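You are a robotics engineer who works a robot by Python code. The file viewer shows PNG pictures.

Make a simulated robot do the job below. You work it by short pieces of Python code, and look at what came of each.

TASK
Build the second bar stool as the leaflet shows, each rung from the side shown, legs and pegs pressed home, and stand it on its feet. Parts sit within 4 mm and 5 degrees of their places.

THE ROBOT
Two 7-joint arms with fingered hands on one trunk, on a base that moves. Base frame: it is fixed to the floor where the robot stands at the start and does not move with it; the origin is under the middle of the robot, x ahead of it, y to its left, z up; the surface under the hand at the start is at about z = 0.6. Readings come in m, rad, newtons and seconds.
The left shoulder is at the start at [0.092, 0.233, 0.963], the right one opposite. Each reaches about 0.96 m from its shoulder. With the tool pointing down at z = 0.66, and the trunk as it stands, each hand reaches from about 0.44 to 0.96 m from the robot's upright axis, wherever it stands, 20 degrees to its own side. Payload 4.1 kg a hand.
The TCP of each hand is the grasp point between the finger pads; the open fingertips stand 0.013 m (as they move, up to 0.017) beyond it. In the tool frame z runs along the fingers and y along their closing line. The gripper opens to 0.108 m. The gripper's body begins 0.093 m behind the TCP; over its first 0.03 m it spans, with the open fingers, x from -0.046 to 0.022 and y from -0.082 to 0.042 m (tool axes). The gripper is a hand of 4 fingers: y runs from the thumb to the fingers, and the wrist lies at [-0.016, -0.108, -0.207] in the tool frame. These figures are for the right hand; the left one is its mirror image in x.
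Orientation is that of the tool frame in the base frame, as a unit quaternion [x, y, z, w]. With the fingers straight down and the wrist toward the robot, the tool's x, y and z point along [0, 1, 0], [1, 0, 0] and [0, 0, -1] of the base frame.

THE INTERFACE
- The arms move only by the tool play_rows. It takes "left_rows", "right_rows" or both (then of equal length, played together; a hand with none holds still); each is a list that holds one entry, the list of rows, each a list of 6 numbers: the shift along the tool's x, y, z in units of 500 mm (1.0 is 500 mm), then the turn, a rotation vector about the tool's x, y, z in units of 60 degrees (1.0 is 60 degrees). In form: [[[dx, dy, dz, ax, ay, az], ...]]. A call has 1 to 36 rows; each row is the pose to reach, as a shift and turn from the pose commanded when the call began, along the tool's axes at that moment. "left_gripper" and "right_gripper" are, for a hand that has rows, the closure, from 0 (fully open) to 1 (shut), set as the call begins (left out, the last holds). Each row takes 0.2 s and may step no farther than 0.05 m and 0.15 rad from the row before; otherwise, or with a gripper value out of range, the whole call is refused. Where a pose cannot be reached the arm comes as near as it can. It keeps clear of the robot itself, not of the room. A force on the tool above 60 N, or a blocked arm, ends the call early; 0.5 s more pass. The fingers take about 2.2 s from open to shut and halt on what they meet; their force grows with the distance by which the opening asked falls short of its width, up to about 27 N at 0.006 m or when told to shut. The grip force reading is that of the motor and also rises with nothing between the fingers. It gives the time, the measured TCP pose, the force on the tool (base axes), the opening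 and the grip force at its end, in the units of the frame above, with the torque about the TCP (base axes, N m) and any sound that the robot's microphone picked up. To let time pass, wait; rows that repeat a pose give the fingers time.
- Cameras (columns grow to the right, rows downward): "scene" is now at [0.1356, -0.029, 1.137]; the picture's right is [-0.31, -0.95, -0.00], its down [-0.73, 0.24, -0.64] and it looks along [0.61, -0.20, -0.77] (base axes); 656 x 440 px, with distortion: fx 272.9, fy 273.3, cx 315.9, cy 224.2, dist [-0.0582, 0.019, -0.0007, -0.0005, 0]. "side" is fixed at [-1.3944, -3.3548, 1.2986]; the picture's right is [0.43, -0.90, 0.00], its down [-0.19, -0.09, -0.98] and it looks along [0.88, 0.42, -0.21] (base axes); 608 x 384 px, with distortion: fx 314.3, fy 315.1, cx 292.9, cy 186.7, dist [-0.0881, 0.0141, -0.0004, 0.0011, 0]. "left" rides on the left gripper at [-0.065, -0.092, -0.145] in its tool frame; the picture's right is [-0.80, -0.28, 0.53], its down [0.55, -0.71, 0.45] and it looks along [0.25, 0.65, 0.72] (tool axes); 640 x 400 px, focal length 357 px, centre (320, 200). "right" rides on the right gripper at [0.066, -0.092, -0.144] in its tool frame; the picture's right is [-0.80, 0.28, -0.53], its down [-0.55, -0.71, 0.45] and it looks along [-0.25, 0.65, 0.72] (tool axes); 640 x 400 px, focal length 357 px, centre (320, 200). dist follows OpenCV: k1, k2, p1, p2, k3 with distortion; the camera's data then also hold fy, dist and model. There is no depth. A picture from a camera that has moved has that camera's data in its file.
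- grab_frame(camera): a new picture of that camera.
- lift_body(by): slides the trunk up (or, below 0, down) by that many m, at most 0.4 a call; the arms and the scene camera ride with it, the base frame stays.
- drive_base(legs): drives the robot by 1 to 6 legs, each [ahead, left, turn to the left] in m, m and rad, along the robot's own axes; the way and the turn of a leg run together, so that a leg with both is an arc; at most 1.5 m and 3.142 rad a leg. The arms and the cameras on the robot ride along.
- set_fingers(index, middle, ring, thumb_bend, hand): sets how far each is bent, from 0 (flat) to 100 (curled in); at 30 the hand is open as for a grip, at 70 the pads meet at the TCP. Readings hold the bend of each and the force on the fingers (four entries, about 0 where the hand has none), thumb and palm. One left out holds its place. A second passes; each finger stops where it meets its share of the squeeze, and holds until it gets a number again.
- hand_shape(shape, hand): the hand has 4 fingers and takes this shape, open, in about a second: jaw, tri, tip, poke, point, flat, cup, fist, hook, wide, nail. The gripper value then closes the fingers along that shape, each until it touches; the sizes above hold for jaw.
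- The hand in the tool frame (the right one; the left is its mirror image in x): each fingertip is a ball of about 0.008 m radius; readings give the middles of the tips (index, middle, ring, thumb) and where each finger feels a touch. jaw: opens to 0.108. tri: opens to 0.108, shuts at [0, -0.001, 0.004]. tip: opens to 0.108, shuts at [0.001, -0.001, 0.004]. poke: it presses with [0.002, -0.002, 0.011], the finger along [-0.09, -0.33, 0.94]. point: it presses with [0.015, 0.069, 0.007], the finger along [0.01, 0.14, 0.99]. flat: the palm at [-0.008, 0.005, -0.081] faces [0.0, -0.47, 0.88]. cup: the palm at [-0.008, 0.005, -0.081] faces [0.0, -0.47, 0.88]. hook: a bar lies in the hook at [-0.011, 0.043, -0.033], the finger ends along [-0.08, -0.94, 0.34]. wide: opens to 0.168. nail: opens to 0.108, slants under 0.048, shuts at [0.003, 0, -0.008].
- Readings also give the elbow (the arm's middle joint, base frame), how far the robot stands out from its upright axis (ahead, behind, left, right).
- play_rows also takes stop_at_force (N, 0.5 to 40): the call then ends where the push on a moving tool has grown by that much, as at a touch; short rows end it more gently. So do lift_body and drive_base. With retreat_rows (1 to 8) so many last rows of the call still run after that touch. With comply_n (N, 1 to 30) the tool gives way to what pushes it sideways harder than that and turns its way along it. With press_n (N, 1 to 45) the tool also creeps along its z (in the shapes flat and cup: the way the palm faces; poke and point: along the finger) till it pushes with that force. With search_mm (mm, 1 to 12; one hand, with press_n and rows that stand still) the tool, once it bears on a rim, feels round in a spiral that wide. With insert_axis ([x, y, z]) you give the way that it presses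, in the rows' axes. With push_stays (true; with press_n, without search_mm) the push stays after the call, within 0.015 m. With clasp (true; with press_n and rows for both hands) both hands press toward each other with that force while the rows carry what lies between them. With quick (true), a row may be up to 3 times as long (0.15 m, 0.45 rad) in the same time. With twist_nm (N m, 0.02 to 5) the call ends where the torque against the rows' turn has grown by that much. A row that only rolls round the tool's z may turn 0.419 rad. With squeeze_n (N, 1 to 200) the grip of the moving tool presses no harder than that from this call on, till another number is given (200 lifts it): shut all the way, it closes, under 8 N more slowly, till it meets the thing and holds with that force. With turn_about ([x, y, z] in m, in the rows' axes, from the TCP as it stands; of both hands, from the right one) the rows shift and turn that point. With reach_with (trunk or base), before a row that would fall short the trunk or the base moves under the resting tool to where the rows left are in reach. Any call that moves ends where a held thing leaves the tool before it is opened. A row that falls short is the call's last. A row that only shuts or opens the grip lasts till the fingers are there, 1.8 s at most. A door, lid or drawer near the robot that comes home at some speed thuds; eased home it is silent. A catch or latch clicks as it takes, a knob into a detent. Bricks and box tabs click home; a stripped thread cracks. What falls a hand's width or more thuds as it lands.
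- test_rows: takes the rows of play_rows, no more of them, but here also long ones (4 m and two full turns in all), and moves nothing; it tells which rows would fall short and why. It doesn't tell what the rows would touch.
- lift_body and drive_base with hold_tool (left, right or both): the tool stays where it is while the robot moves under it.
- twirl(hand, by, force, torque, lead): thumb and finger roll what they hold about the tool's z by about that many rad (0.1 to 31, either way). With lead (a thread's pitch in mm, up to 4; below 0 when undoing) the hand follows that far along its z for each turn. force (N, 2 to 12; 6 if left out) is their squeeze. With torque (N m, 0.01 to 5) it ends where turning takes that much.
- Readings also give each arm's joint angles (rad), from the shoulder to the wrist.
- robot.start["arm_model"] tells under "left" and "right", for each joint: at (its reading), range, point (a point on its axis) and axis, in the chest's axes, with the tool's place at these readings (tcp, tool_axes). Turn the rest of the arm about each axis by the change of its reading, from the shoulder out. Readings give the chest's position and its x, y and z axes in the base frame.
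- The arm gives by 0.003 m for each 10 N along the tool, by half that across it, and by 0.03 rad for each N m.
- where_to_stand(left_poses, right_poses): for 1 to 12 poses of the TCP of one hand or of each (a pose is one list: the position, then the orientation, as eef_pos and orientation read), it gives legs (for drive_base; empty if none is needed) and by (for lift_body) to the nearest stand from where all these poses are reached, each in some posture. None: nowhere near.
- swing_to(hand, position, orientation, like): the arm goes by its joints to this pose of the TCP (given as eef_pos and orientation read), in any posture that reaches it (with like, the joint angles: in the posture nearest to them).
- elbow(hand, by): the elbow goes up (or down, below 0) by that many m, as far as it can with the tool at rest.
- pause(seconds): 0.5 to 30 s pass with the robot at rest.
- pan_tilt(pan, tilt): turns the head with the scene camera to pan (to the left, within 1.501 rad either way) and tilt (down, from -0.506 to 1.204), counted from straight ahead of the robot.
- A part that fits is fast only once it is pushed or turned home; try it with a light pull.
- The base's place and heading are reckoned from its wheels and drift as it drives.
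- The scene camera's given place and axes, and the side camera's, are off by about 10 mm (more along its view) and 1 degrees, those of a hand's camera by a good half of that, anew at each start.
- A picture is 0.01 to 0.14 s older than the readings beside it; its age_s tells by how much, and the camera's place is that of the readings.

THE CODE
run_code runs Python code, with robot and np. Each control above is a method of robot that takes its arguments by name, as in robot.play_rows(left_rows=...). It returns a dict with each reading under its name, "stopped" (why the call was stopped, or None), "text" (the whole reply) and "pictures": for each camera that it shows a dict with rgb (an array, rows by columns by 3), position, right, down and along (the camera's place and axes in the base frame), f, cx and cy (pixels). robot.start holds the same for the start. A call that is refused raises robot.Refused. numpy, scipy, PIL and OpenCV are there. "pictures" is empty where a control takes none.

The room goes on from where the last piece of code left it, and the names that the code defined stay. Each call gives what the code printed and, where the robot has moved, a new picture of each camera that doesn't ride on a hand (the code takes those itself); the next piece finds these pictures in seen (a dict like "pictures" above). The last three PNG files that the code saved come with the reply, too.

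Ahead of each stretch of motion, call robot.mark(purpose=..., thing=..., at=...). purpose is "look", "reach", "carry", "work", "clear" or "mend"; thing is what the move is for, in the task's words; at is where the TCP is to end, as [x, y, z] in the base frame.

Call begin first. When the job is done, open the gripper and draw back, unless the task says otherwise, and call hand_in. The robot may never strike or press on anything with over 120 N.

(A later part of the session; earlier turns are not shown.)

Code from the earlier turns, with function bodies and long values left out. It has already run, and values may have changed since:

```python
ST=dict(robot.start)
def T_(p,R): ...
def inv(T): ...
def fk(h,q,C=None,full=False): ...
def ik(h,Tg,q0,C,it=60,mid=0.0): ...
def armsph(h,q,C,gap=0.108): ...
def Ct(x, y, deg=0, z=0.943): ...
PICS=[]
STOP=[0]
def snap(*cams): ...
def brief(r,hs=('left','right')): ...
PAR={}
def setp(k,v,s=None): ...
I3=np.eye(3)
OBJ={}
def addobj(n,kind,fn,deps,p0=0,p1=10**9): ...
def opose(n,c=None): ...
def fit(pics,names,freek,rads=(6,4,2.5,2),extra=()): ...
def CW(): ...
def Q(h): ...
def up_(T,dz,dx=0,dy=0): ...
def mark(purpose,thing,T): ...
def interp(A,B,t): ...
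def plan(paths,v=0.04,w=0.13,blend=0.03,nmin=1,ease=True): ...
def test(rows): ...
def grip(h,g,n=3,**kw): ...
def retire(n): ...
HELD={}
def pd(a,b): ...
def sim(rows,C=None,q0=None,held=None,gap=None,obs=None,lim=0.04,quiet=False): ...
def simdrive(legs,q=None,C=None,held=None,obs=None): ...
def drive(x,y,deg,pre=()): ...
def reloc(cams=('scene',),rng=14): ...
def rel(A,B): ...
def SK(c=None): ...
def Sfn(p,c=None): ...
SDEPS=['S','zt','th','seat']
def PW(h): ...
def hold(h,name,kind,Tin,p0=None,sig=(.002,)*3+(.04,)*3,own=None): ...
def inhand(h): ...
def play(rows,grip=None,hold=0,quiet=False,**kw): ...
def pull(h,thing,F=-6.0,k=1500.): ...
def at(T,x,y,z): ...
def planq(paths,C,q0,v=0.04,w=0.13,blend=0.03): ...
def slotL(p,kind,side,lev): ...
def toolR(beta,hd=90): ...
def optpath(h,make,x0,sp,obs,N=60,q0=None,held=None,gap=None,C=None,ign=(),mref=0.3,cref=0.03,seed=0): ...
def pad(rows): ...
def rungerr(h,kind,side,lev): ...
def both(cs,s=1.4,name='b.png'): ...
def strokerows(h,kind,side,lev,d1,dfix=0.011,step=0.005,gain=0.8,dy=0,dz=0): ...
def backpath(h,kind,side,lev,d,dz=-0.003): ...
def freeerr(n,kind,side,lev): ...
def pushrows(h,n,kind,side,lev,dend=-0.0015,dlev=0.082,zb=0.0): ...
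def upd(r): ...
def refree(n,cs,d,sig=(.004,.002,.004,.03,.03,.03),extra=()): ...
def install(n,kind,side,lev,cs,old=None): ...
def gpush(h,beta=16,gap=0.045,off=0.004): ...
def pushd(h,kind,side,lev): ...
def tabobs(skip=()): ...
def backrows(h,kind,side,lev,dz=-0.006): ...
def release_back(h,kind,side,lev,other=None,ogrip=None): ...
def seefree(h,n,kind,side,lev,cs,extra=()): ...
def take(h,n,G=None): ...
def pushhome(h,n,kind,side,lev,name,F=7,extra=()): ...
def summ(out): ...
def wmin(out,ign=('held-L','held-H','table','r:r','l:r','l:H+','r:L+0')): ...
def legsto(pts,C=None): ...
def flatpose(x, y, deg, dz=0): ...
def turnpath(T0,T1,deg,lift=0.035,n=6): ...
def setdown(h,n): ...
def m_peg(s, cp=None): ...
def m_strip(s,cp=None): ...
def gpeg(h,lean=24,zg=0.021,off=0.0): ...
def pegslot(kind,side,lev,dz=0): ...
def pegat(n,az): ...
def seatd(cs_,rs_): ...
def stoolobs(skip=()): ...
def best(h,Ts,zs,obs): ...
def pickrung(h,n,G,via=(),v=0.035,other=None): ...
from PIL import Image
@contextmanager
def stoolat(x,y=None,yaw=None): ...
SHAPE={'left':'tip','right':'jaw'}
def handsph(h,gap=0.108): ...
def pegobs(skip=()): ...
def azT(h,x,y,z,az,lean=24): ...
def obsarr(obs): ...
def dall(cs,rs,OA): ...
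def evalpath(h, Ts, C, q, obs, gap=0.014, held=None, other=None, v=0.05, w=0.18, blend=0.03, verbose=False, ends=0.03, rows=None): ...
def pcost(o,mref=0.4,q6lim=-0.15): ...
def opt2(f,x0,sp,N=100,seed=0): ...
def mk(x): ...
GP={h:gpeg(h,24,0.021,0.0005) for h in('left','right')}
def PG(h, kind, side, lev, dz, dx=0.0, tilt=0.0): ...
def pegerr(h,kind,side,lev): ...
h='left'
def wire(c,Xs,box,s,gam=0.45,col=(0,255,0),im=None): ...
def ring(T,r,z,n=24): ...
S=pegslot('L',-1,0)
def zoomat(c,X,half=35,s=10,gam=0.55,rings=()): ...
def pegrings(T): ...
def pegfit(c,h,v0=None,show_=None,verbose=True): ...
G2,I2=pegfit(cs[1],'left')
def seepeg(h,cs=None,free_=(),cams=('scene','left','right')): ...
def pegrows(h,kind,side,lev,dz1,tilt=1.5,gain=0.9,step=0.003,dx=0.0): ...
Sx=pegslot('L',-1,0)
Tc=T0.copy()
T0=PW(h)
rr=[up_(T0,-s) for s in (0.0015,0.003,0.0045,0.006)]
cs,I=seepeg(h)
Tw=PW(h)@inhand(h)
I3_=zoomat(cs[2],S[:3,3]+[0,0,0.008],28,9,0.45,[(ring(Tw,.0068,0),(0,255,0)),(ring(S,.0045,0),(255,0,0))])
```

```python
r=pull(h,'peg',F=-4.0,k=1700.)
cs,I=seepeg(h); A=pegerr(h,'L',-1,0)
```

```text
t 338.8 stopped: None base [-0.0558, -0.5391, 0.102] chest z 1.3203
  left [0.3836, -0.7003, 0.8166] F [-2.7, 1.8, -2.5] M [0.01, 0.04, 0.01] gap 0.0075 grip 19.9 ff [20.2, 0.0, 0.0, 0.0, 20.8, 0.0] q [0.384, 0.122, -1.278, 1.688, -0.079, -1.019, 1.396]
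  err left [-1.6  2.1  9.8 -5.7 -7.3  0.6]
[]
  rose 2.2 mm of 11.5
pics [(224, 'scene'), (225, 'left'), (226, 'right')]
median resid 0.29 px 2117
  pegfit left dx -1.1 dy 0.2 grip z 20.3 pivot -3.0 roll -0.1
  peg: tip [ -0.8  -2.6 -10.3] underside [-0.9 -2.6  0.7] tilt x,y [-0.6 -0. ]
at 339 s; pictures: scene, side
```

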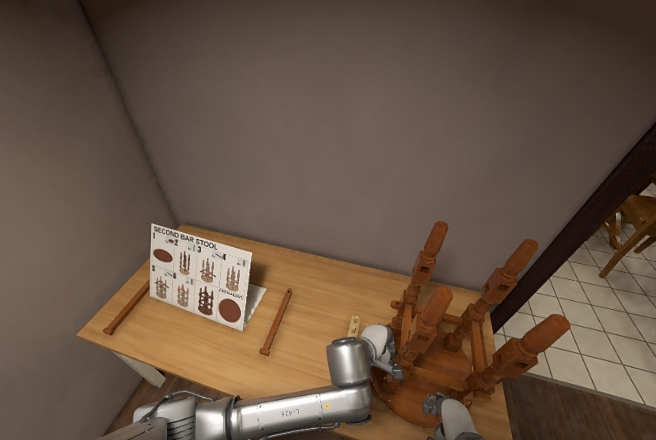

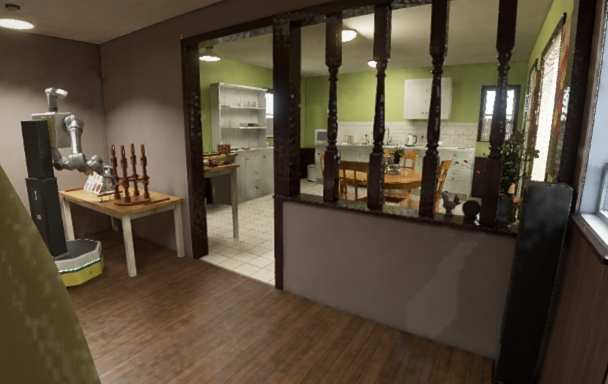

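```python
PEGS={}
def pegin(h,name,kind,side,lev):
    OBJ[HELD[h]]['p1']=len(PICS); HELD.pop(h); setp('d'+name,[0.,0,0],[.0007,.0007,.003])
    addobj(name,'peg',lambda p,c=None:Sfn(p,c)@slotL(p,kind,side,lev)@T_([p['rung'][3]+p['d'+name][0],p['d'+name][1],p['rung'][1]/2+p['d'+name][2]],I3),SDEPS,len(PICS)); OBJ[name]['own']=['d'+name]; PEGS[name]=(kind,side,lev)
_pegobs0=pegobs if '_pegobs0' not in globals() else _pegobs0
def pegobs(skip=()):
    o=_pegobs0(skip)
    for n in PEGS:
        if n not in skip: o[n]=(opose(n)@T_([0,0,.015],I3),np.array([.006,.006,.015]))
    return o
pegin('left','PL-0','L',-1,0)
SHAPE['right']='tip'
Tl=PW('left'); Tr=PW('right'); C0=CW()
PL=pegat('p4',45)@GP['left']; PR=pegat('p0',290)@GP['right']
pl=[up_(Tl,0.008,0,0.03),up_(PL,0.10,0,0.0),up_(PL,0.026)]
ol=evalpath('left',pl,C0,Q('left'),pegobs(),0.024,verbose=True)
pr=[at(Tr,-0.01,-1.10,0.72),up_(PR,0.045,-0.01,-0.02),up_(PR,0.026)]
orr=evalpath('right',pr,C0,Q('right'),pegobs(),0.024,verbose=True)
rl=[Tl,Tl]+plan({'left':pl},blend=0.02)['left']; rr=plan({'right':pr},blend=0.02)['right']; rr=[Tr]*(len(rl)+1-len(rr))+rr
rows=pad({'left':rl,'right':rr}); sim(rows,obs=pegobs(),gap={'left':.024,'right':.03})
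SHAPE['right']='jaw'
```

```text
l n8 m0.52 e0.0002 q6max-0.26 dq0.76 slack0.001 [ 0.89  0.14 -1.56  0.94  1.85 -0.41 -0.41] {'L-1+1': (-0.001, 0, 0), 'H+0': (0.006, 0, 0), 'L-0': (0.013, 3, 0), 'p3': (0.022, 3, 8), 'p4': (0.01, 3, 8), 'p5': (0.018, 0, 8), 'PL-0': (0.001, 3, 0)}
  r n7 m0.34 e0.0000 q6max-0.53 dq0.12 slack0.001 [-0.18  0.45 -0.92  1.68 -0.3  -0.53  1.25] {'L-1+1': (0.03, 7, 4), 'p0': (0.01, 3, 7)}
  sim left 13 rows err 0.0002 margin 0.52 [ 0.89  0.14 -1.57  0.94  1.86 -0.41 -0.41] elb [-0.02 -0.66  1.08]
  sim right 13 rows err 0.0000 margin 0.34 [-0.18  0.45 -0.92  1.68 -0.3  -0.53  1.25] elb [-0.21 -1.33  0.97]
    {'l:L-1+1': (-0.001, 0, 0), 'l:H+0': (0.006, 0, 0), 'l:L-0': (0.012, 3, 0), 'l:PL-0': (-0.001, 3, 0), 'l:body': (0.036, 20, 0), 'r:L-1+1': (0.025, 7, 9), 'r:H+0': (0.033, 11, 9), 'r:L-0': (0.031, 11, 11), 'l:p3': (0.022, 3, 11), 'l:p4': (0.01, 3, 11), 'l:p5': (0.018, 0, 11), 'r:p0': (0.012, 3, 12), 'l:strip': (0.038, 3, 11), 'r:strip': (0.038, 3, 12)}
at 339 s; pictures: none, as the robot has not moved
```

```python
Lp=pegslot('L',1,0)@GP['left']
for n,az in (('p7',60),('p7',70),('p7',80),('p6',55),('p5',55),('p4',55),('p3',50)):
    PL=pegat(n,az)@GP['left']; print(n,az)
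    pl=[up_(Tl,0.008,0,0.03),up_(PL,0.10,0,0.0),up_(PL,0.026),PL]
    ol=evalpath('left',pl,C0,Q('left'),pegobs((n,)),0.024,verbose=True)
    o2=evalpath('left',[up_(PL,0.05),up_(Lp,0.024,0,0.045),up_(Lp,0.018,0,0.002)],C0,ol['q'],pegobs((n,)),0.012,verbose=True)
```

```text
p7 60
  l n9 m0.36 e0.0423 q6max-0.36 dq0.93 slack0.001 [ 0.79 -0.04 -1.11  0.62  1.34 -0.44 -0.21] {'L-1+1': (-0.001, 0, 0), 'H+0': (0.006, 0, 0), 'L-0': (0.013, 3, 0), 'p6': (0.017, 3, 9), 'PL-0': (0.001, 3, 0)}
  l n7 m0.07 e0.0880 q6max-0.44 dq0.95 slack0.001 [ 1.21 -0.26 -1.78  0.1   2.77 -0.51 -0.36] {'p6': (0.016, 3, 0)}
p7 70
  l n9 m0.26 e0.0436 q6max-0.23 dq0.95 slack-0.007 [ 0.82 -0.05 -1.36  0.62  1.52 -0.23 -0.03] {'L-1+1': (-0.001, 0, 0), 'H+0': (0.006, 0, 0), 'L-0': (0.013, 3, 0), 'p5': (0.018, 3, 8), 'p6': (0.004, 3, 8), 'PL-0': (0.001, 3, 0)}
  l n7 m0.35 e0.0001 q6max-0.23 dq0.73 slack0.001 [ 0.83 -0.01 -1.26  1.15  0.3  -0.78  1.38] {'L+1+1': (0.002, 0, 7), 'L+0': (0.03, 3, 7), 'H+0': (0.009, 0, 7), 'p6': (0.009, 3, 0)}
p7 80
  l n9 m0.24 e0.0148 q6max-0.15 dq0.69 slack0.001 [ 0.87 -0.16 -1.55  0.37  1.57 -0.15  0.21] {'L-1+1': (-0.001, 0, 0), 'H+0': (0.006, 0, 0), 'L-0': (0.013, 3, 0), 'strip': (0.022, 3, 9), 'p6': (-0.001, 3, 9), 'PL-0': (0.001, 3, 0)}
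  l n7 m0.24 e0.0001 q6max-0.15 dq0.64 slack0.001 [ 0.8  -0.03 -1.2   1.15  0.28 -0.8   1.32] {'L+1+1': (0.002, 0, 7), 'L+0': (0.03, 3, 7), 'H+0': (0.009, 0, 7), 'strip': (0.022, 3, 0), 'p6': (0.004, 3, 0)}
p6 55
  l n8 m0.34 e0.0304 q6max-0.26 dq0.95 slack-0.003 [ 0.81 -0.05 -1.16  0.57  1.59 -0.5  -0.47] {'L-1+1': (-0.001, 0, 0), 'H+0': (0.006, 0, 0), 'L-0': (0.013, 3, 0), 'strip': (0.028, 3, 8), 'p4': (0.027, 3, 7), 'p5': (0.002, 3, 7), 'p7': (0.026, 1, 8), 'PL-0': (0.001, 3, 0)}
  l n7 m0.35 e0.0000 q6max-0.42 dq0.69 slack0.001 [ 0.8  -0.03 -1.2   1.15  0.28 -0.8   1.32] {'L+1+1': (0.002, 0, 7), 'L+0': (0.03, 3, 7), 'H+0': (0.009, 0, 7), 'strip': (0.028, 3, 0), 'p5': (0.004, 3, 0), 'p7': (0.029, 1, 0)}
p5 55
  l n8 m0.34 e0.0002 q6max-0.19 dq0.60 slack0.001 [ 0.83 -0.06 -1.28  0.5   1.86 -0.49 -0.63] {'L-1+1': (-0.001, 0, 0), 'H+0': (0.006, 0, 0), 'L-0': (0.013, 3, 0), 'strip': (0.012, 3, 8), 'p4': (0.014, 3, 8), 'p6': (0.003, 1, 8), 'p7': (0.028, 7, 8), 'PL-0': (0.001, 3, 0), 'table': (0.029, 3, 8)}
  l n7 m0.03 e0.0458 q6max0.35 dq0.75 slack0.001 [ 1.73 -0.19 -2.53  1.19  2.83  0.35  0.56] {'strip': (0.012, 3, 0), 'p4': (0.018, 3, 0), 'p6': (0.006, 1, 0), 'p7': (0.028, 7, 0), 'table': (0.029, 3, 0)}
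p4 55
  l n8 m0.35 e0.0001 q6max0.17 dq0.32 slack0.001 [ 1.02  0.07 -2.21  0.93  1.37  0.17  0.69] {'L-1+1': (-0.001, 0, 0), 'H+0': (0.006, 0, 0), 'L-0': (0.013, 3, 0), 'strip': (0.012, 3, 8), 'p3': (0.014, 3, 8), 'p5': (0.003, 1, 8), 'p6': (0.028, 7, 8), 'PL-0': (0.001, 3, 0), 'table': (0.029, 3, 8)}
  l n8 m0.35 e0.0001 q6max0.17 dq0.33 slack0.001 [ 0.76 -0.06 -1.14  1.14  0.26 -0.82  1.25] {'L+1+1': (0.002, 0, 8), 'L+0': (0.03, 3, 8), 'H+0': (0.009, 0, 8), 'strip': (0.012, 3, 0), 'p3': (0.018, 3, 0), 'p5': (0.006, 1, 0), 'p6': (0.028, 7, 0), 'table': (0.029, 3, 0)}
p3 50
  l n8 m0.52 e0.0001 q6max0.04 dq0.29 slack0.001 [ 0.94  0.17 -2.03  1.08  1.2   0.04  0.58] {'L-1+1': (-0.001, 0, 0), 'H+0': (0.006, 0, 0), 'L-0': (0.013, 3, 0), 'strip': (0.012, 3, 8), 'p2': (0.015, 3, 8), 'p4': (0.004, 1, 8), 'p5': (0.025, 7, 8), 'PL-0': (0.001, 3, 0), 'table': (0.029, 3, 8)}
  l n8 m0.35 e0.0001 q6max0.04 dq0.24 slack0.001 [ 0.77 -0.05 -1.15  1.14  0.26 -0.82  1.26] {'L+1+1': (0.002, 0, 8), 'L+0': (0.03, 3, 8), 'H+0': (0.009, 0, 8), 'strip': (0.012, 3, 0), 'p2': (0.019, 3, 0), 'p4': (0.006, 1, 0), 'p5': (0.025, 7, 0), 'table': (0.029, 3, 0)}
at 339 s; pictures: none, as the robot has not moved
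```

```python
PR=pegat('p0',290)@GP['right']
mark('reach','peg',up_(PR,0.026))
r=upd(robot.hand_shape(shape='tip',hand='right')); r.pop('pictures',None); SHAPE['right']='tip'; brief(r,('right',))
Tl=PW('left'); Tr=PW('right')
Lpark=azT('left',0.12,-0.71,0.77,75)
pl=[up_(Tl,0.008,0,0.03),Lpark]
ol=evalpath('left',pl,C0,Q('left'),pegobs(),0.024,verbose=True)
pr=[at(Tr,-0.015,-1.10,0.72),up_(PR,0.045,-0.015,-0.02),up_(PR,0.026)]
rl=[Tl,Tl]+plan({'left':pl},blend=0.02)['left']; rr=plan({'right':pr},blend=0.02)['right']; rr=[Tr]*(len(rl)+1-len(rr))+rr
rows=pad({'left':rl,'right':rr}); q,w,e,m=sim(rows,obs=pegobs(),gap={'left':.024,'right':.03})
assert min(m.values())>0.25
r=play(rows,{'left':0.78,'right':0.78},squeeze_n=10)
print(ST['right_fingertips'],ST['right_finger_gap'])
cs=snap('scene','left','right'); sd=fit(cs,None,['p0','dPL-0',SK()],(4,2.5,2)); print(PAR['p0'],PAR['dPL-0'],sd['dPL-0'],PAR[SK()],rel(up_(PR,0.026),PW('right')))
both(cs)
```

```text
t 339.7 stopped: None base [-0.0558, -0.5391, 0.102] chest z 1.3205
  right [0.2546, -0.7894, 0.7692] F [-0.5, -0.2, -0.4] M [0.02, 0.0, -0.01] gap 0.1033 grip 0.1 ff [0.0, 0.0, 0.1, 0.0, 0.1, 0.0] q [-0.548, 0.684, -0.668, 2.171, -0.454, -0.946, 1.3]
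  l n9 m0.52 e0.0000 q6max-0.35 dq0.12 slack0.001 [ 0.56  0.89 -1.37  1.78  0.54 -0.35  0.97] {'L-1+1': (-0.001, 0, 0), 'H+0': (0.006, 0, 0), 'L-0': (0.013, 3, 0), 'PL-0': (0.001, 3, 0)}
  sim left 14 rows err 0.0000 margin 0.52 [ 0.56  0.89 -1.37  1.78  0.54 -0.35  0.98] elb [-0.21 -0.42  1.11]
  sim right 14 rows err 0.0000 margin 0.35 [-0.18  0.45 -0.92  1.68 -0.3  -0.53  1.26] elb [-0.21 -1.33  0.97]
    {'l:L-1+1': (-0.001, 0, 0), 'l:H+0': (0.006, 0, 0), 'l:L-0': (0.012, 3, 0), 'l:PL-0': (-0.001, 3, 0), 'l:body': (0.036, 20, 0), 'r:L-1+1': (0.03, 7, 10), 'r:H+0': (0.037, 11, 10), 'r:L-0': (0.033, 11, 12), 'r:p0': (0.012, 3, 13), 'r:strip': (0.038, 3, 13)}
t 345.3 stopped: None base [-0.0558, -0.5391, 0.102] chest z 1.3203
  left [0.4288, -0.3663, 0.7733] F [-1.5, 0.8, 0.5] M [0.01, 0.0, -0.02] gap 0.0264 grip 0.1 ff [0.1, 0.0, 0.0, 0.0, 0.0, 0.1] q [0.546, 0.892, -1.356, 1.796, 0.531, -0.36, 0.977]
  right [0.3102, -0.5815, 0.6656] F [-0.1, -0.5, 0.3] M [0.06, 0.01, 0.01] gap 0.0244 grip 0.0 ff [0.1, 0.0, 0.0, 0.0, 0.0, 0.1] q [-0.18, 0.452, -0.922, 1.682, -0.304, -0.531, 1.26]
  err left [-0.3  3.3 -3.3  6.9  4.  -0.8]
  err right [-1.4  0.3  2.1  3.1 -1.3  4.2]
[]
[[0.0002, 0.0186, 0.0037], [-0.0097, -0.0041, -0.051], [-0.027, -0.0072, -0.0601], [-0.0006, -0.0209, 0.0023]] 0.0244
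pics [(227, 'scene'), (228, 'left'), (229, 'right')]
median resid 0.20 px 1544
[0.0005 0.0004] [ 0.     -0.0003  0.0022] [0.0004 0.0006 0.0016] [ 0.2186 -1.1735 -0.0172] [ 0.43 -0.05  1.15 -0.01  0.01  0.23]
at 345 s; pictures: scene, side, b.png
```

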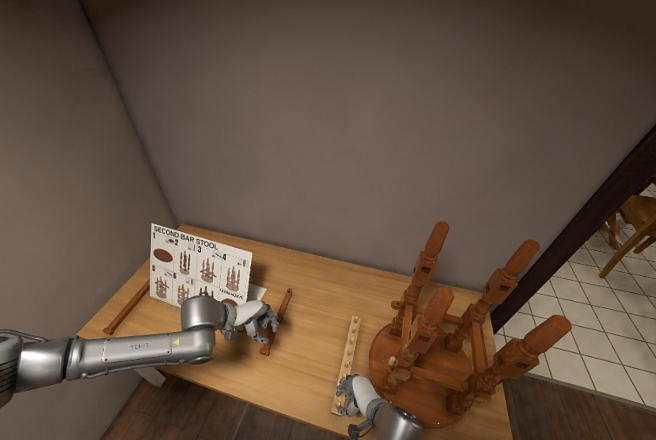

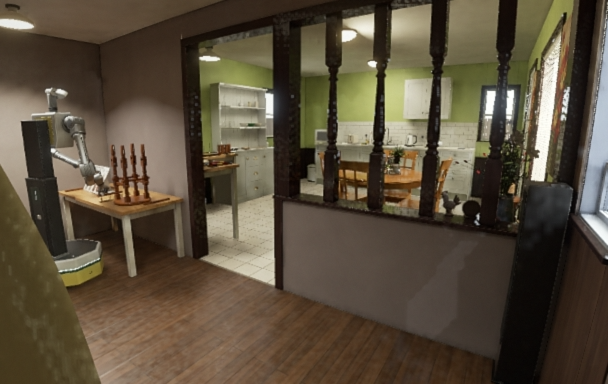

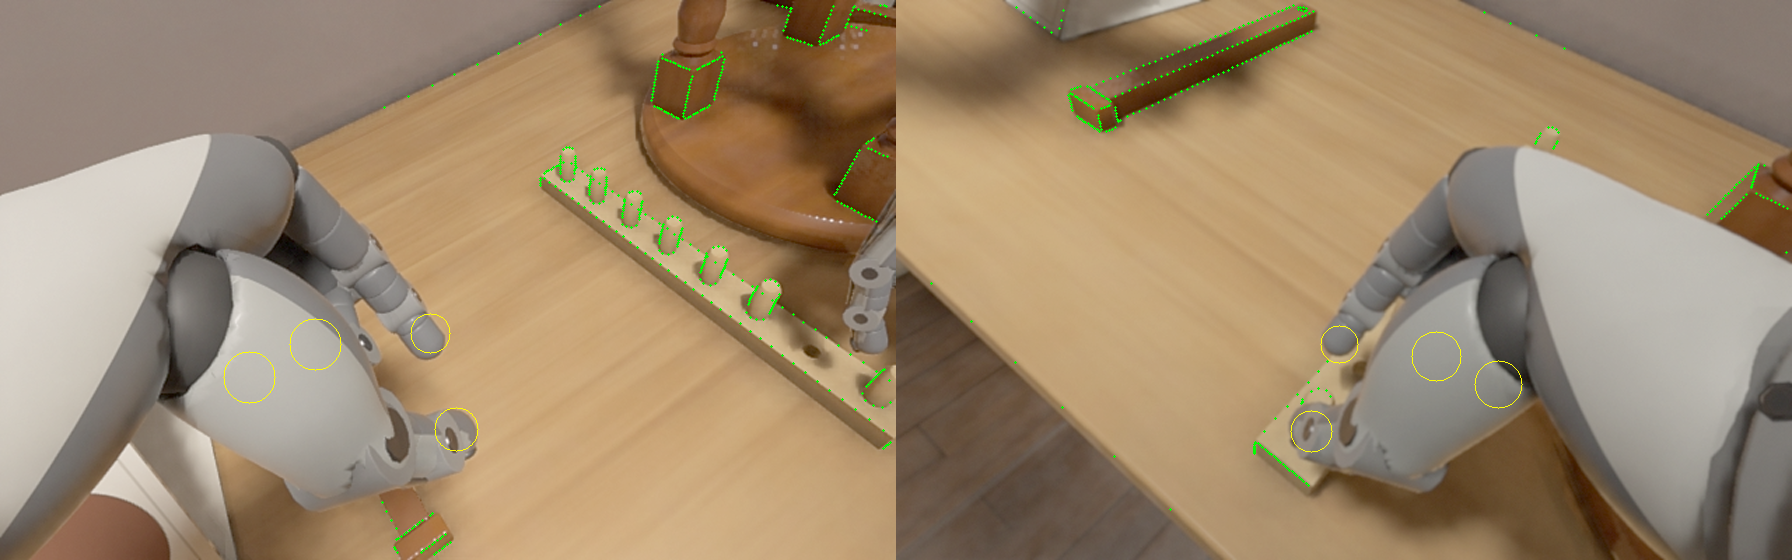

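```python
def pinch(h,n,az,gain=0.85):
    P=pegat(n,az)@GP[h]; T0=PW(h); dz=T0[2,3]-P[2,3]; Tg=interp(up_(T0,-dz),P,gain); mark('reach','peg',Tg)
    r=play({h:[up_(Tg,dz*0.75),up_(Tg,dz*0.42),up_(Tg,dz*0.15),Tg]},quiet=True)
    cs=snap('scene',h); fit(cs,None,[],(3,2,2)); e=rel(P,PW(h)); print('  off',e,ST[h+'_ft_force'])
    assert np.abs(e[:2]).max()<2.0 and abs(e[2])<2.5
    r=grip(h,1.0,3,squeeze_n=10); Gin=inv(PW(h))@pegat(n,az); retire(n); hold(h,n,'peg',Gin)
M=Ct(-0.25,-1.04,0,1.32)
qP=ik('right',PR,Q('right'),C0)[0]
for P in [(-0.04,-1.20,0.69,290),(-0.03,-1.25,0.70,300),(-0.02,-1.30,0.72,310)]:
    Rpark=azT('right',*P)
    o=evalpath('right',[up_(PR,0.045),azT('right',-0.02,-1.08,0.69,290),Rpark],C0,qP,pegobs(('p0',)),0.012,verbose=True)
    print('  at M',fk('right',o['q'],M)[:3,3].round(3),fk('left',Q('left'),M)[:3,3].round(3))
    Hs=pegslot('H',-1,0)@GP['right']
    o2=evalpath('right',[azT('right',0.20,-1.43,0.85,330,18),up_(Hs,0.03,0.045,-0.05),up_(Hs,0.02,0.015),up_(Hs,0.018,0.002)],M,o['q'],pegobs(),0.012,verbose=True)
```

```text
  r n8 m0.54 e0.0000 q6max-0.05 dq0.12 slack0.001 [-0.61  0.84 -0.63  1.78 -0.33 -0.05  1.29] {'L-1+1': (0.028, 7, 3), 'strip': (0.012, 3, 0), 'table': (0.029, 3, 0)}
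  at M [-0.035 -1.34   0.69 ] [ 0.249 -0.913  0.775]
  r n13 m0.45 e0.0002 q6max1.45 dq0.29 slack-0.003 [ 1.11  0.74 -1.78  0.79 -0.49  1.26  1.55] {'L+1-1': (0.001, 0, 13), 'H-0': (0.029, 3, 13)}
  r n9 m0.61 e0.0000 q6max0.13 dq0.13 slack0.001 [-0.54  1.02 -0.7   1.72 -0.25  0.13  1.25] {'L-1+1': (0.028, 7, 3), 'strip': (0.012, 3, 0), 'table': (0.029, 3, 0)}
  at M [-0.039 -1.391  0.7  ] [ 0.249 -0.913  0.775]
  r n13 m0.43 e0.0001 q6max1.48 dq0.30 slack-0.005 [ 1.06  0.74 -1.64  0.77 -0.61  1.3   1.59] {'L+1-1': (0.001, 0, 13), 'H-0': (0.029, 3, 13)}
  r n10 m0.66 e0.0000 q6max0.33 dq0.15 slack0.001 [-0.47  1.19 -0.78  1.65 -0.2   0.33  1.22] {'L-1+1': (0.028, 7, 3), 'strip': (0.012, 3, 0), 'table': (0.029, 3, 0)}
  at M [-0.042 -1.442  0.72 ] [ 0.249 -0.913  0.775]
  r n13 m0.42 e0.0002 q6max1.50 dq0.30 slack-0.005 [ 1.03  0.73 -1.55  0.76 -0.7   1.33  1.62] {'L+1-1': (0.001, 0, 13), 'H-0': (0.029, 3, 13)}
at 345 s; pictures: none, as the robot has not moved
```

```python
pinch('right','p0',290)
T0=PW('right'); Rpark=azT('right',-0.04,-1.20,0.69,290)
mark('carry','peg',Hs)
rr=[up_(T0,0.005),up_(T0,0.014)]+planq({'right':[up_(T0,0.045),azT('right',-0.02,-1.08,0.69,290),Rpark]},CW(),{'right':ik('right',up_(T0,0.014),Q('right'),CW())[0]},blend=0.02)['right']
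print([T[:3,3].round(3).tolist() for T in rr[:5]],T0[:3,3])
r=play({'right':rr})
simdrive(legsto([(-0.25,-1.04,0)]),obs=pegobs())
```

```text
pics [(230, 'scene'), (231, 'right')]
median resid 0.18 px 1205
  off [-0.51 -0.29 -0.44 -0.08 -0.06 -0.18] [-0.3, -1.0, 0.0]
t 348.3 stopped: None base [-0.0558, -0.5391, 0.101] chest z 1.3203
  right [0.3109, -0.5817, 0.6414] F [-0.3, 1.2, 0.4] M [0.02, 0.0, 0.0] gap 0.0095 grip 9.8 ff [9.3, 0.0, 0.1, 0.0, 9.5, 0.1] q [-0.183, 0.414, -0.897, 1.583, -0.326, -0.454, 1.251]
  tips [[-0.0002, 0.0111, 0.0045], [-0.0091, -0.0034, -0.0602], [-0.0269, -0.0062, -0.0686], [-0.0004, -0.013, 0.003]] ['left_mean force: [0.17, 0.1, -0.07]', 'right_mean force: [-0.18, 0.13, -0.05]', 'right_touch: [[0.0023, 0.0058, 0.0038], -, -, [0.0008, -0.0072, 0.0025]]']
[[0.038, -0.946, 0.647], [0.038, -0.946, 0.656], [0.038, -0.946, 0.675], [0.025, -0.977, 0.688], [0.009, -1.013, 0.688]] [ 0.0384 -0.9459  0.6419]
t 351.0 stopped: None base [-0.0558, -0.5391, 0.102] chest z 1.3203
  right [0.1913, -0.819, 0.6892] F [0.1, 0.0, 0.2] M [0.0, 0.02, -0.01] gap 0.009 grip 10.1 ff [9.2, 0.0, 0.0, 0.0, 9.5, 0.1] q [-0.611, 0.833, -0.628, 1.784, -0.288, -0.054, 1.243]
  err right [-3.1 -0.2  0.8 -1.7  0.7 -3.7]
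[]
  min dist to table legs 0.439
  drive [[ 0.068 -0.081 -0.271]] {}
at 351 s; pictures: scene, side
```

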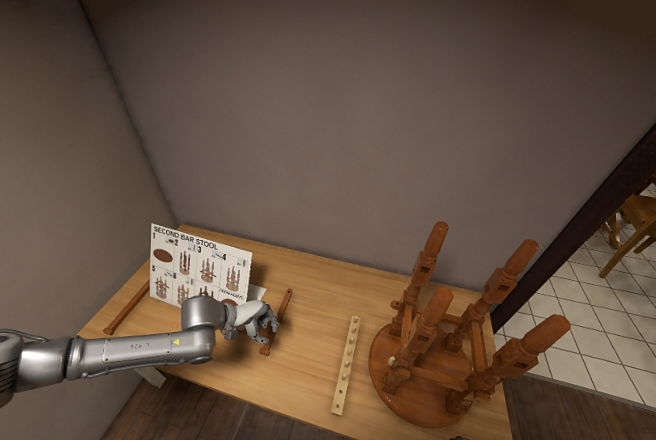

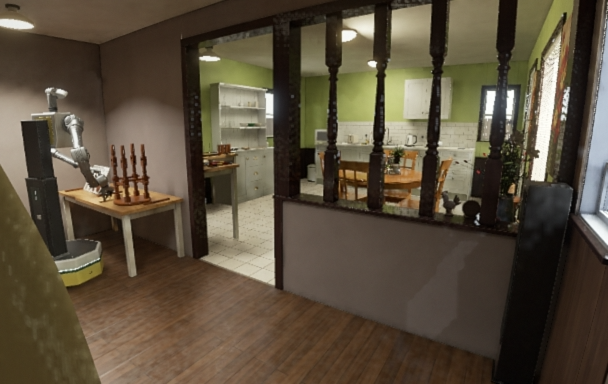

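```python
mark('carry','peg',Hs)
drive(-0.25,-1.04,0); cs=reloc(('scene',))
cs,I=seepeg('right',free_=['stop%d'%STOP[0]]); print(CW()[:3,3]); Image.fromarray(I).save('a.png'); both(cs)
```

```text
t 353.0 stopped: None base [0.0081, -0.6221, -0.168] chest z 1.3201
  left [0.5231, -0.5836, 0.7728] F [-0.5, -0.2, -0.7] M [-0.01, 0.02, 0.01] gap 0.0264 grip 0.1 ff [0.0, 0.1, 0.0, 0.0, 0.1, 0.1] q [0.548, 0.89, -1.358, 1.794, 0.532, -0.36, 0.977]
  right [0.1714, -0.9563, 0.6891] F [0.1, 0.7, 0.5] M [0.0, 0.03, 0.0] gap 0.0083 grip 10.4 ff [9.1, 0.1, 0.1, 0.0, 9.5, 0.0] q [-0.613, 0.833, -0.627, 1.787, -0.29, -0.056, 1.243]
[] [-0.249  -1.0379  1.3201]
pics [(232, 'scene')]
median resid 0.23 px 726
stop8 [0.0039 0.0105 0.0287] was [0.0045 0.0103 0.0258] sd [0.0009 0.001  0.0019] chest [-0.2496 -1.0379  1.3201] 0.14
pics [(233, 'scene'), (234, 'left'), (235, 'right')]
median resid 0.26 px 1683
  pegfit right dx -1.6 dy 0.3 grip z 17.6 pivot -9.1 roll -0.6
[-0.25   -1.037   1.3201]
at 353 s; pictures: scene, side, a.png, b.png
```

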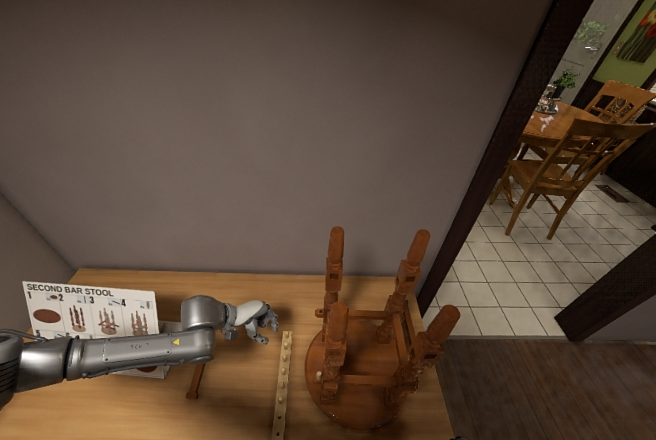

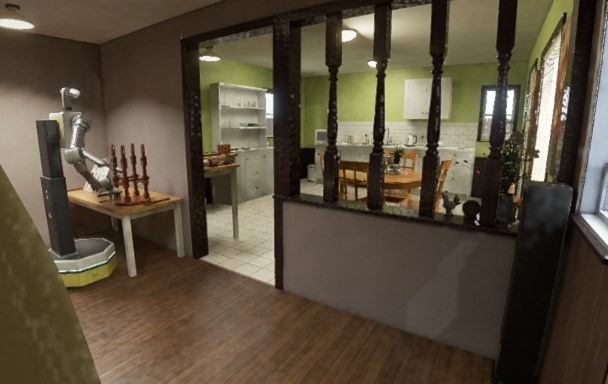

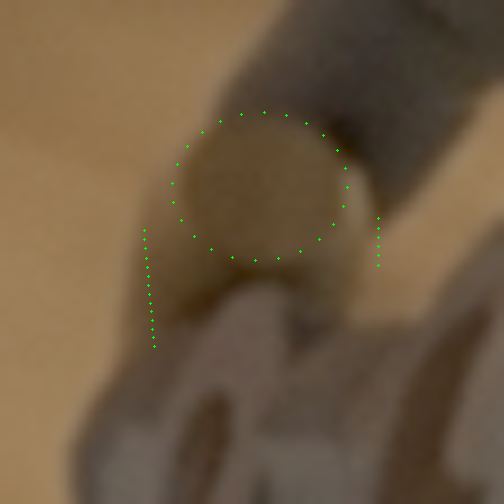

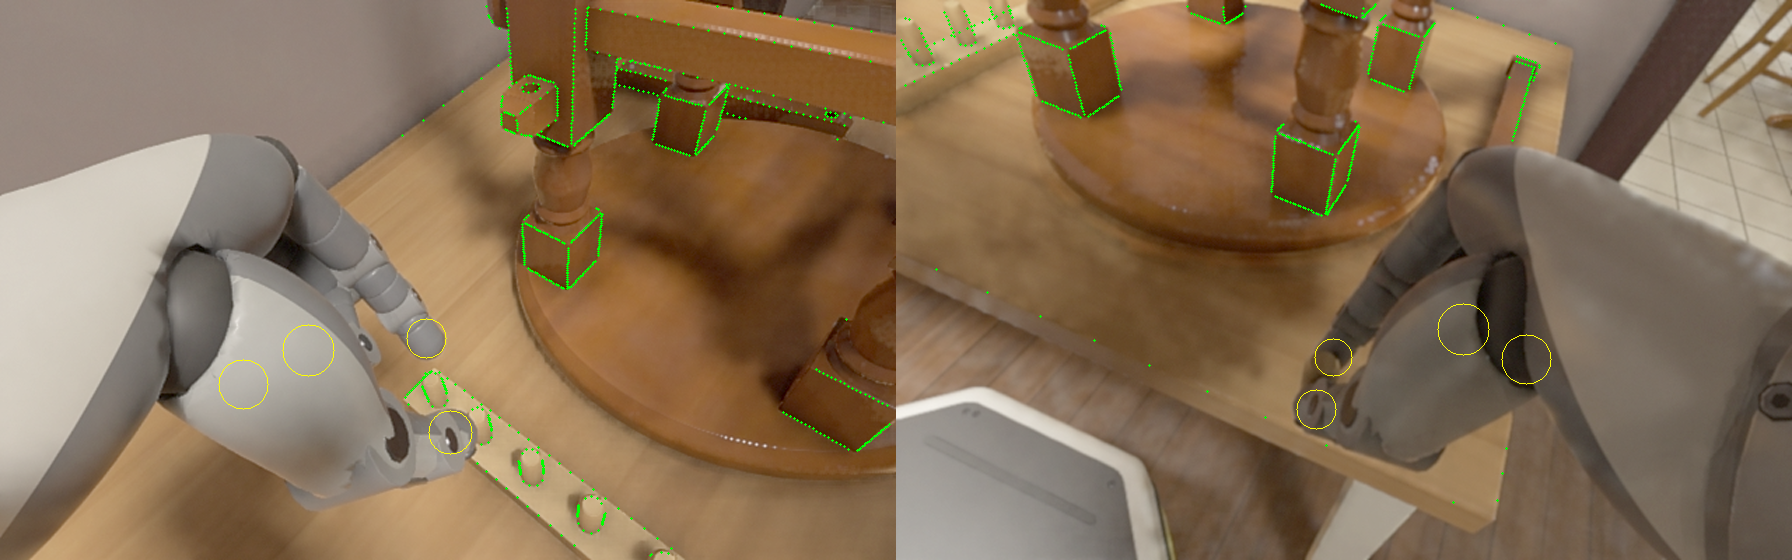

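```python
print(ST['right_fingertips'],ST['right_touch'])
def pegnom(h,dx=None,zg=0.021):
    tips=np.array(ST[h+'_fingertips']); mid=(tips[0]+tips[3])/2; Rn=inv(gpeg(h,24,0,0))[:3,:3]
    if dx is None:
        t=ST[h+'_touch']; dx=float(((np.array(t[0])+np.array(t[3]))/2-mid)@Rn[:,0])*2.0; print('  dx from touch',round(dx*1000,1))
    return T_(mid,Rn)@T_([dx,0,-zg],I3)
OBJ[HELD['right']]['p1']=len(PICS); hold('right','p0.b','peg',pegnom('right',-0.0018)); pegnom('right')
C0=CW(); Hp=PG('right','H',-1,0,0.020,0.002,1.5)
pr=[azT('right',0.19,-1.44,0.85,330,18),up_(Hp,0.012,0.045,-0.055),up_(Hp,0.003,0.018,-0.005),Hp]
o2=evalpath('right',pr,C0,Q('right'),pegobs(),0.012,verbose=True); print(o2['Qs'].round(2))
for q in o2['Qs'][-6:]:
    c_,r_=armsph('right',q,C0,0.012); print(pd((c_[14:16],r_[14:16]),(c_[23:32],r_[23:32])).min().round(3),end=' ')
for n,az in (('p7',60),('p7',70),('p7',45),('p6',50)):
    PL=pegat(n,az)@GP['left']; Lp=pegslot('L',1,0)@GP['left']; print(n,az)
    ol=evalpath('left',[up_(PL,0.07),up_(PL,0.026),PL],C0,Q('left'),pegobs((n,)),0.024,verbose=True)
    o3=evalpath('left',[up_(PL,0.05),up_(Lp,0.024,0,0.045),up_(Lp,0.018,0,0.002)],C0,ol['q'],pegobs((n,)),0.012,verbose=True)
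test(plan({'right':pr},blend=0.02))
```

```text
[[-0.0002, 0.0111, 0.0045], [-0.0091, -0.0012, -0.0632], [-0.0264, -0.0046, -0.0713], [-0.0004, -0.013, 0.003]] [[0.0019, 0.0062, 0.0052], None, None, [0.0011, -0.0077, 0.0043]]
  dx from touch -4.1
  r n14 m0.36 e0.0001 q6max1.52 dq0.35 slack-0.002 [ 1.11  0.73 -1.78  0.75 -0.48  1.31  1.55] {'L+1-1': (0.002, 0, 14)}
[[-0.61  0.83 -0.63  1.79 -0.29 -0.06  1.24]
 [-0.54  0.93 -0.69  1.81 -0.26 -0.05  1.26]
 [-0.37  1.11 -0.83  1.83 -0.21 -0.    1.3 ]
 [-0.15  1.26 -1.01  1.82 -0.17  0.09  1.32]
 [ 0.12  1.36 -1.23  1.78 -0.18  0.21  1.36]
 [ 0.39  1.41 -1.44  1.69 -0.24  0.37  1.42]
 [ 0.6   1.41 -1.57  1.58 -0.33  0.56  1.48]
 [ 0.76  1.35 -1.64  1.44 -0.41  0.75  1.52]
 [ 0.87  1.24 -1.68  1.3  -0.45  0.88  1.56]
 [ 0.96  1.1  -1.71  1.12 -0.47  1.03  1.56]
 [ 1.03  0.95 -1.74  0.9  -0.46  1.2   1.54]
 [ 1.08  0.74 -1.79  0.55 -0.42  1.43  1.46]
 [ 1.1   0.61 -1.83  0.4  -0.41  1.52  1.45]
 [ 1.11  0.68 -1.79  0.63 -0.46  1.37  1.52]
 [ 1.11  0.73 -1.78  0.75 -0.48  1.31  1.55]]
0.017 0.01 -0.007 -0.014 -0.0 0.006 p7 60
  l n5 m0.72 e0.0002 q6max-0.00 dq0.20 slack0.001 [ 0.72  0.53 -1.66  1.12  0.85 -0.    0.82] {'strip': (0.012, 3, 5), 'p6': (0.013, 3, 5), 'table': (0.029, 3, 5)}
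  l n7 m0.71 e0.0001 q6max-0.00 dq0.24 slack0.001 [ 0.41  0.39 -1.    1.77  0.09 -1.02  1.36] {'L+1+1': (0.002, 0, 7), 'L+0': (0.03, 3, 7), 'H+0': (0.009, 0, 7), 'strip': (0.012, 3, 0), 'p6': (0.017, 3, 0), 'table': (0.029, 3, 0)}
p7 70
  l n5 m0.72 e0.0001 q6max-0.19 dq0.19 slack0.001 [ 0.52  0.51 -1.31  1.16  0.53 -0.19  0.95] {'strip': (0.012, 3, 5), 'p6': (0.011, 3, 5), 'table': (0.029, 3, 5)}
  l n7 m0.70 e0.0002 q6max-0.19 dq0.19 slack0.001 [ 0.42  0.4  -1.01  1.77  0.09 -1.02  1.38] {'L+1+1': (0.002, 0, 7), 'L+0': (0.03, 3, 7), 'H+0': (0.009, 0, 7), 'strip': (0.012, 3, 0), 'p6': (0.016, 3, 0), 'table': (0.029, 3, 0)}
p7 45
  l n5 m0.20 e0.0001 q6max0.45 dq0.41 slack0.001 [ 1.01  0.37 -2.36  0.94  1.11  0.45  0.96] {'strip': (0.012, 3, 5), 'p6': (0.017, 3, 5), 'table': (0.029, 3, 5)}
  l n8 m0.20 e0.0001 q6max0.45 dq0.74 slack0.001 [ 0.34  0.32 -0.89  1.76  0.08 -1.05  1.22] {'L+1+1': (0.002, 0, 8), 'L+0': (0.03, 3, 8), 'H+0': (0.009, 0, 8), 'strip': (0.012, 3, 0), 'p6': (0.02, 3, 0), 'table': (0.029, 3, 0)}
p6 50
  l n5 m0.70 e0.0001 q6max0.11 dq0.18 slack0.001 [ 0.81  0.56 -1.87  1.19  0.92  0.11  0.77] {'strip': (0.012, 3, 5), 'p5': (0.016, 3, 5), 'p7': (0.004, 1, 5), 'table': (0.029, 3, 5)}
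  l n7 m0.70 e0.0000 q6max0.11 dq0.34 slack0.001 [ 0.4   0.38 -0.98  1.76  0.08 -1.03  1.33] {'L+1+1': (0.002, 0, 7), 'L+0': (0.03, 3, 7), 'H+0': (0.009, 0, 7), 'strip': (0.012, 3, 0), 'p5': (0.019, 3, 0), 'p7': (0.007, 1, 0), 'table': (0.029, 3, 0)}
  test: every row is in reach
right fingertips at the last pose, as now bent (base frame): [[0.555, -0.941, 0.871], [0.59, -0.961, 0.927], [0.608, -0.968, 0.926], [0.552, -0.965, 0.871]]
at 353 s; pictures: scene, side
```

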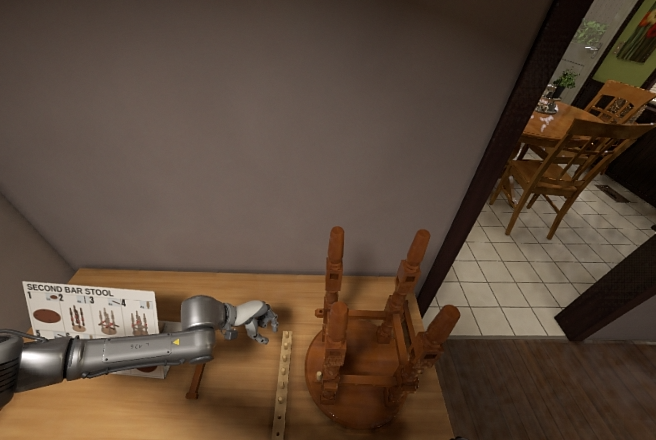

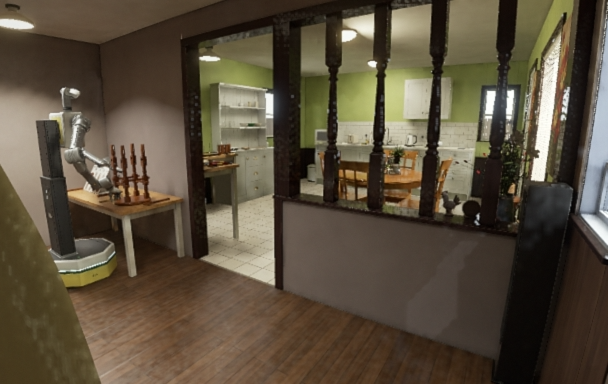

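```python
OBJ[HELD['right']]['p1']=len(PICS); hold('right','p0.c','peg',pegnom('right',-0.0028))
def camarm(h,Qs,C):
    o=[]
    for q in Qs:
        c_,r_=armsph(h,q,C,0.012); o.append(pd((c_[14:16],r_[14:16]),(c_[23:32],r_[23:32])).min())
    return np.array(o)
Hp=PG('right','H',-1,0,0.020,0.0015,0.0); ob=pegobs(); hp=(np.array([[0,0,0.],[0,0,-.01],[0,0,.015]])@inhand('right')[:3,:3].T+inhand('right')[:3,3],np.array([.007,.005,.007]))
def mk(x): return [azT('right',*x[0:5]),azT('right',*x[5:10]),up_(Hp,0.002,0.008,-0.012),Hp]
def f(x):
    o=evalpath('right',mk(x),C0,Q('right'),ob,0.012,held=hp,blend=0.015,ends=0.05); ca=camarm('right',o['Qs'][-6:],C0)
    return pcost(o,0.45,9)-max(0,0.015-ca.min())*50
x,b=opt2(f,[0.10,-1.42,0.80,320,20, 0.335,-1.35,0.875,355,18],[.03,.02,.03,10,6,.01,.01,.008,5,4],160); print(x.round(3).tolist(),b)
o=evalpath('right',mk(x),C0,Q('right'),ob,0.012,held=hp,blend=0.015,verbose=True,ends=0.05); print(o['where'],camarm('right',o['Qs'],C0).round(3)); print(o['Qs'][-5:].round(2))
```

```text
[0.14, -1.442, 0.739, 325.375, 3.106, 0.347, -1.347, 0.88, 331.833, 12.196] -0.5879307036044896
  r n15 m0.54 e0.0001 q6max1.27 dq0.21 slack0.001 [ 1.13  0.75 -1.84  0.81 -0.43  1.25  1.53] {'L+1-1': (0.002, 0, 15), 'H-0': (0.005, 37, 15)}
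(10, 'L+1-1', 6, 0.026) [0.005 0.005 0.004 0.004 0.003 0.003 0.004 0.009 0.013 0.017 0.02  0.022 0.02  0.014 0.007 0.008]
[[ 1.03  1.1  -1.73  1.23 -0.44  0.72  1.68]
 [ 1.08  0.98 -1.77  1.08 -0.44  0.92  1.63]
 [ 1.11  0.86 -1.81  0.91 -0.43  1.13  1.57]
 [ 1.13  0.76 -1.84  0.77 -0.42  1.27  1.52]
 [ 1.13  0.75 -1.84  0.81 -0.43  1.25  1.53]]
at 353 s; pictures: none, as the robot has not moved
```

```python
PL=pegat('p7',68)@GP['left']
rr=plan({'right':mk(x)},blend=0.015)['right']; rl=plan({'left':[up_(PL,0.07),up_(PL,0.026)]},nmin=10)['left']
rows=pad({'right':rr+[rr[-1]],'left':rl}); sim(rows,obs=pegobs(),gap={'left':.024,'right':.012})
mark('carry','peg',Hp)
r=play(rows)
print(ST['right_touch'])
cs,I=seepeg('right',free_=['dH-0','p7']); A=pegerr('right','H',-1,0); print(PAR['dH-0']*1000,rel(up_(PL,0.026),PW('left')))
S=pegslot('H',-1,0); Tw=PW('right')@inhand('right'); rg=[(ring(Tw,.0068,0),(0,255,0)),(ring(Tw,.0042,-0.012),(0,255,255)),(ring(S,.0045,0),(255,0,0))]
Image.fromarray(np.hstack([I,zoomat(cs[2],S[:3,3]+[0,0,0.018],42,6,0.5,rg),zoomat(cs[1],S[:3,3]+[0,0,0.018],28,9,0.5,rg)])).save('a.png'); both(cs)
```

```text
sim right 21 rows err 0.0000 margin 0.59 [ 1.12  0.75 -1.82  0.8  -0.45  1.26  1.54] elb [ 0.16 -1.45  1.22]
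  sim left 21 rows err 0.0001 margin 0.75 [ 0.55  0.57 -1.33  1.27  0.55 -0.23  0.95] elb [ 0.03 -0.63  1.04]
    {'l:p6': (0.017, 3, 9), 'l:p7': (0.01, 3, 9), 'l:strip': (0.038, 3, 9), 'r:L+1-1': (0.002, 0, 19), 'r:held-L+1-1': (0.002, 0, 19), 'r:held-H-0': (0.013, 0, 19), 'r:H-0': (0.032, 3, 19)}
t 358.2 stopped: None base [0.0081, -0.622, -0.168] chest z 1.3215
  right [0.5557, -0.9516, 0.875] F [-0.4, -0.5, -0.3] M [-0.02, 0.01, 0.03] gap 0.0099 grip 4.7 ff [4.0, 0.0, 0.0, 0.0, 4.0, 0.0] q [1.126, 0.775, -1.792, 0.86, -0.483, 1.225, 1.566]
  left [0.5861, -0.6249, 0.6683] F [-0.4, 0.1, 0.6] M [0.03, 0.03, -0.01] gap 0.0264 grip 0.0 ff [0.0, 0.0, 0.0, 0.1, 0.0, 0.0] q [0.536, 0.574, -1.319, 1.285, 0.565, -0.234, 0.932]
  err right [-0.9 -1.3 -1.4  3.7  2.3  1.6]
  err left [ 0.4 -0.8 -0.6  4.4 -4.7  2.1]
[]
[[0.002, 0.0058, 0.0055], None, None, [0.0008, -0.0074, 0.0037]]
pics [(236, 'scene'), (237, 'left'), (238, 'right')]
median resid 0.30 px 1729
  pegfit right dx -2.4 dy 0.1 grip z 15.6 pivot -5.4 roll 0.3
  peg: tip [ 4.3  1.  14.1] underside [ 3.3  1.  25.1] tilt x,y [-5.6 -0.2]
[ 0.308  -0.2827  0.0954] [ 1.5  -0.74  0.06  0.11 -0.3   0.04]
at 358 s; pictures: scene, side, a.png, b.png
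```

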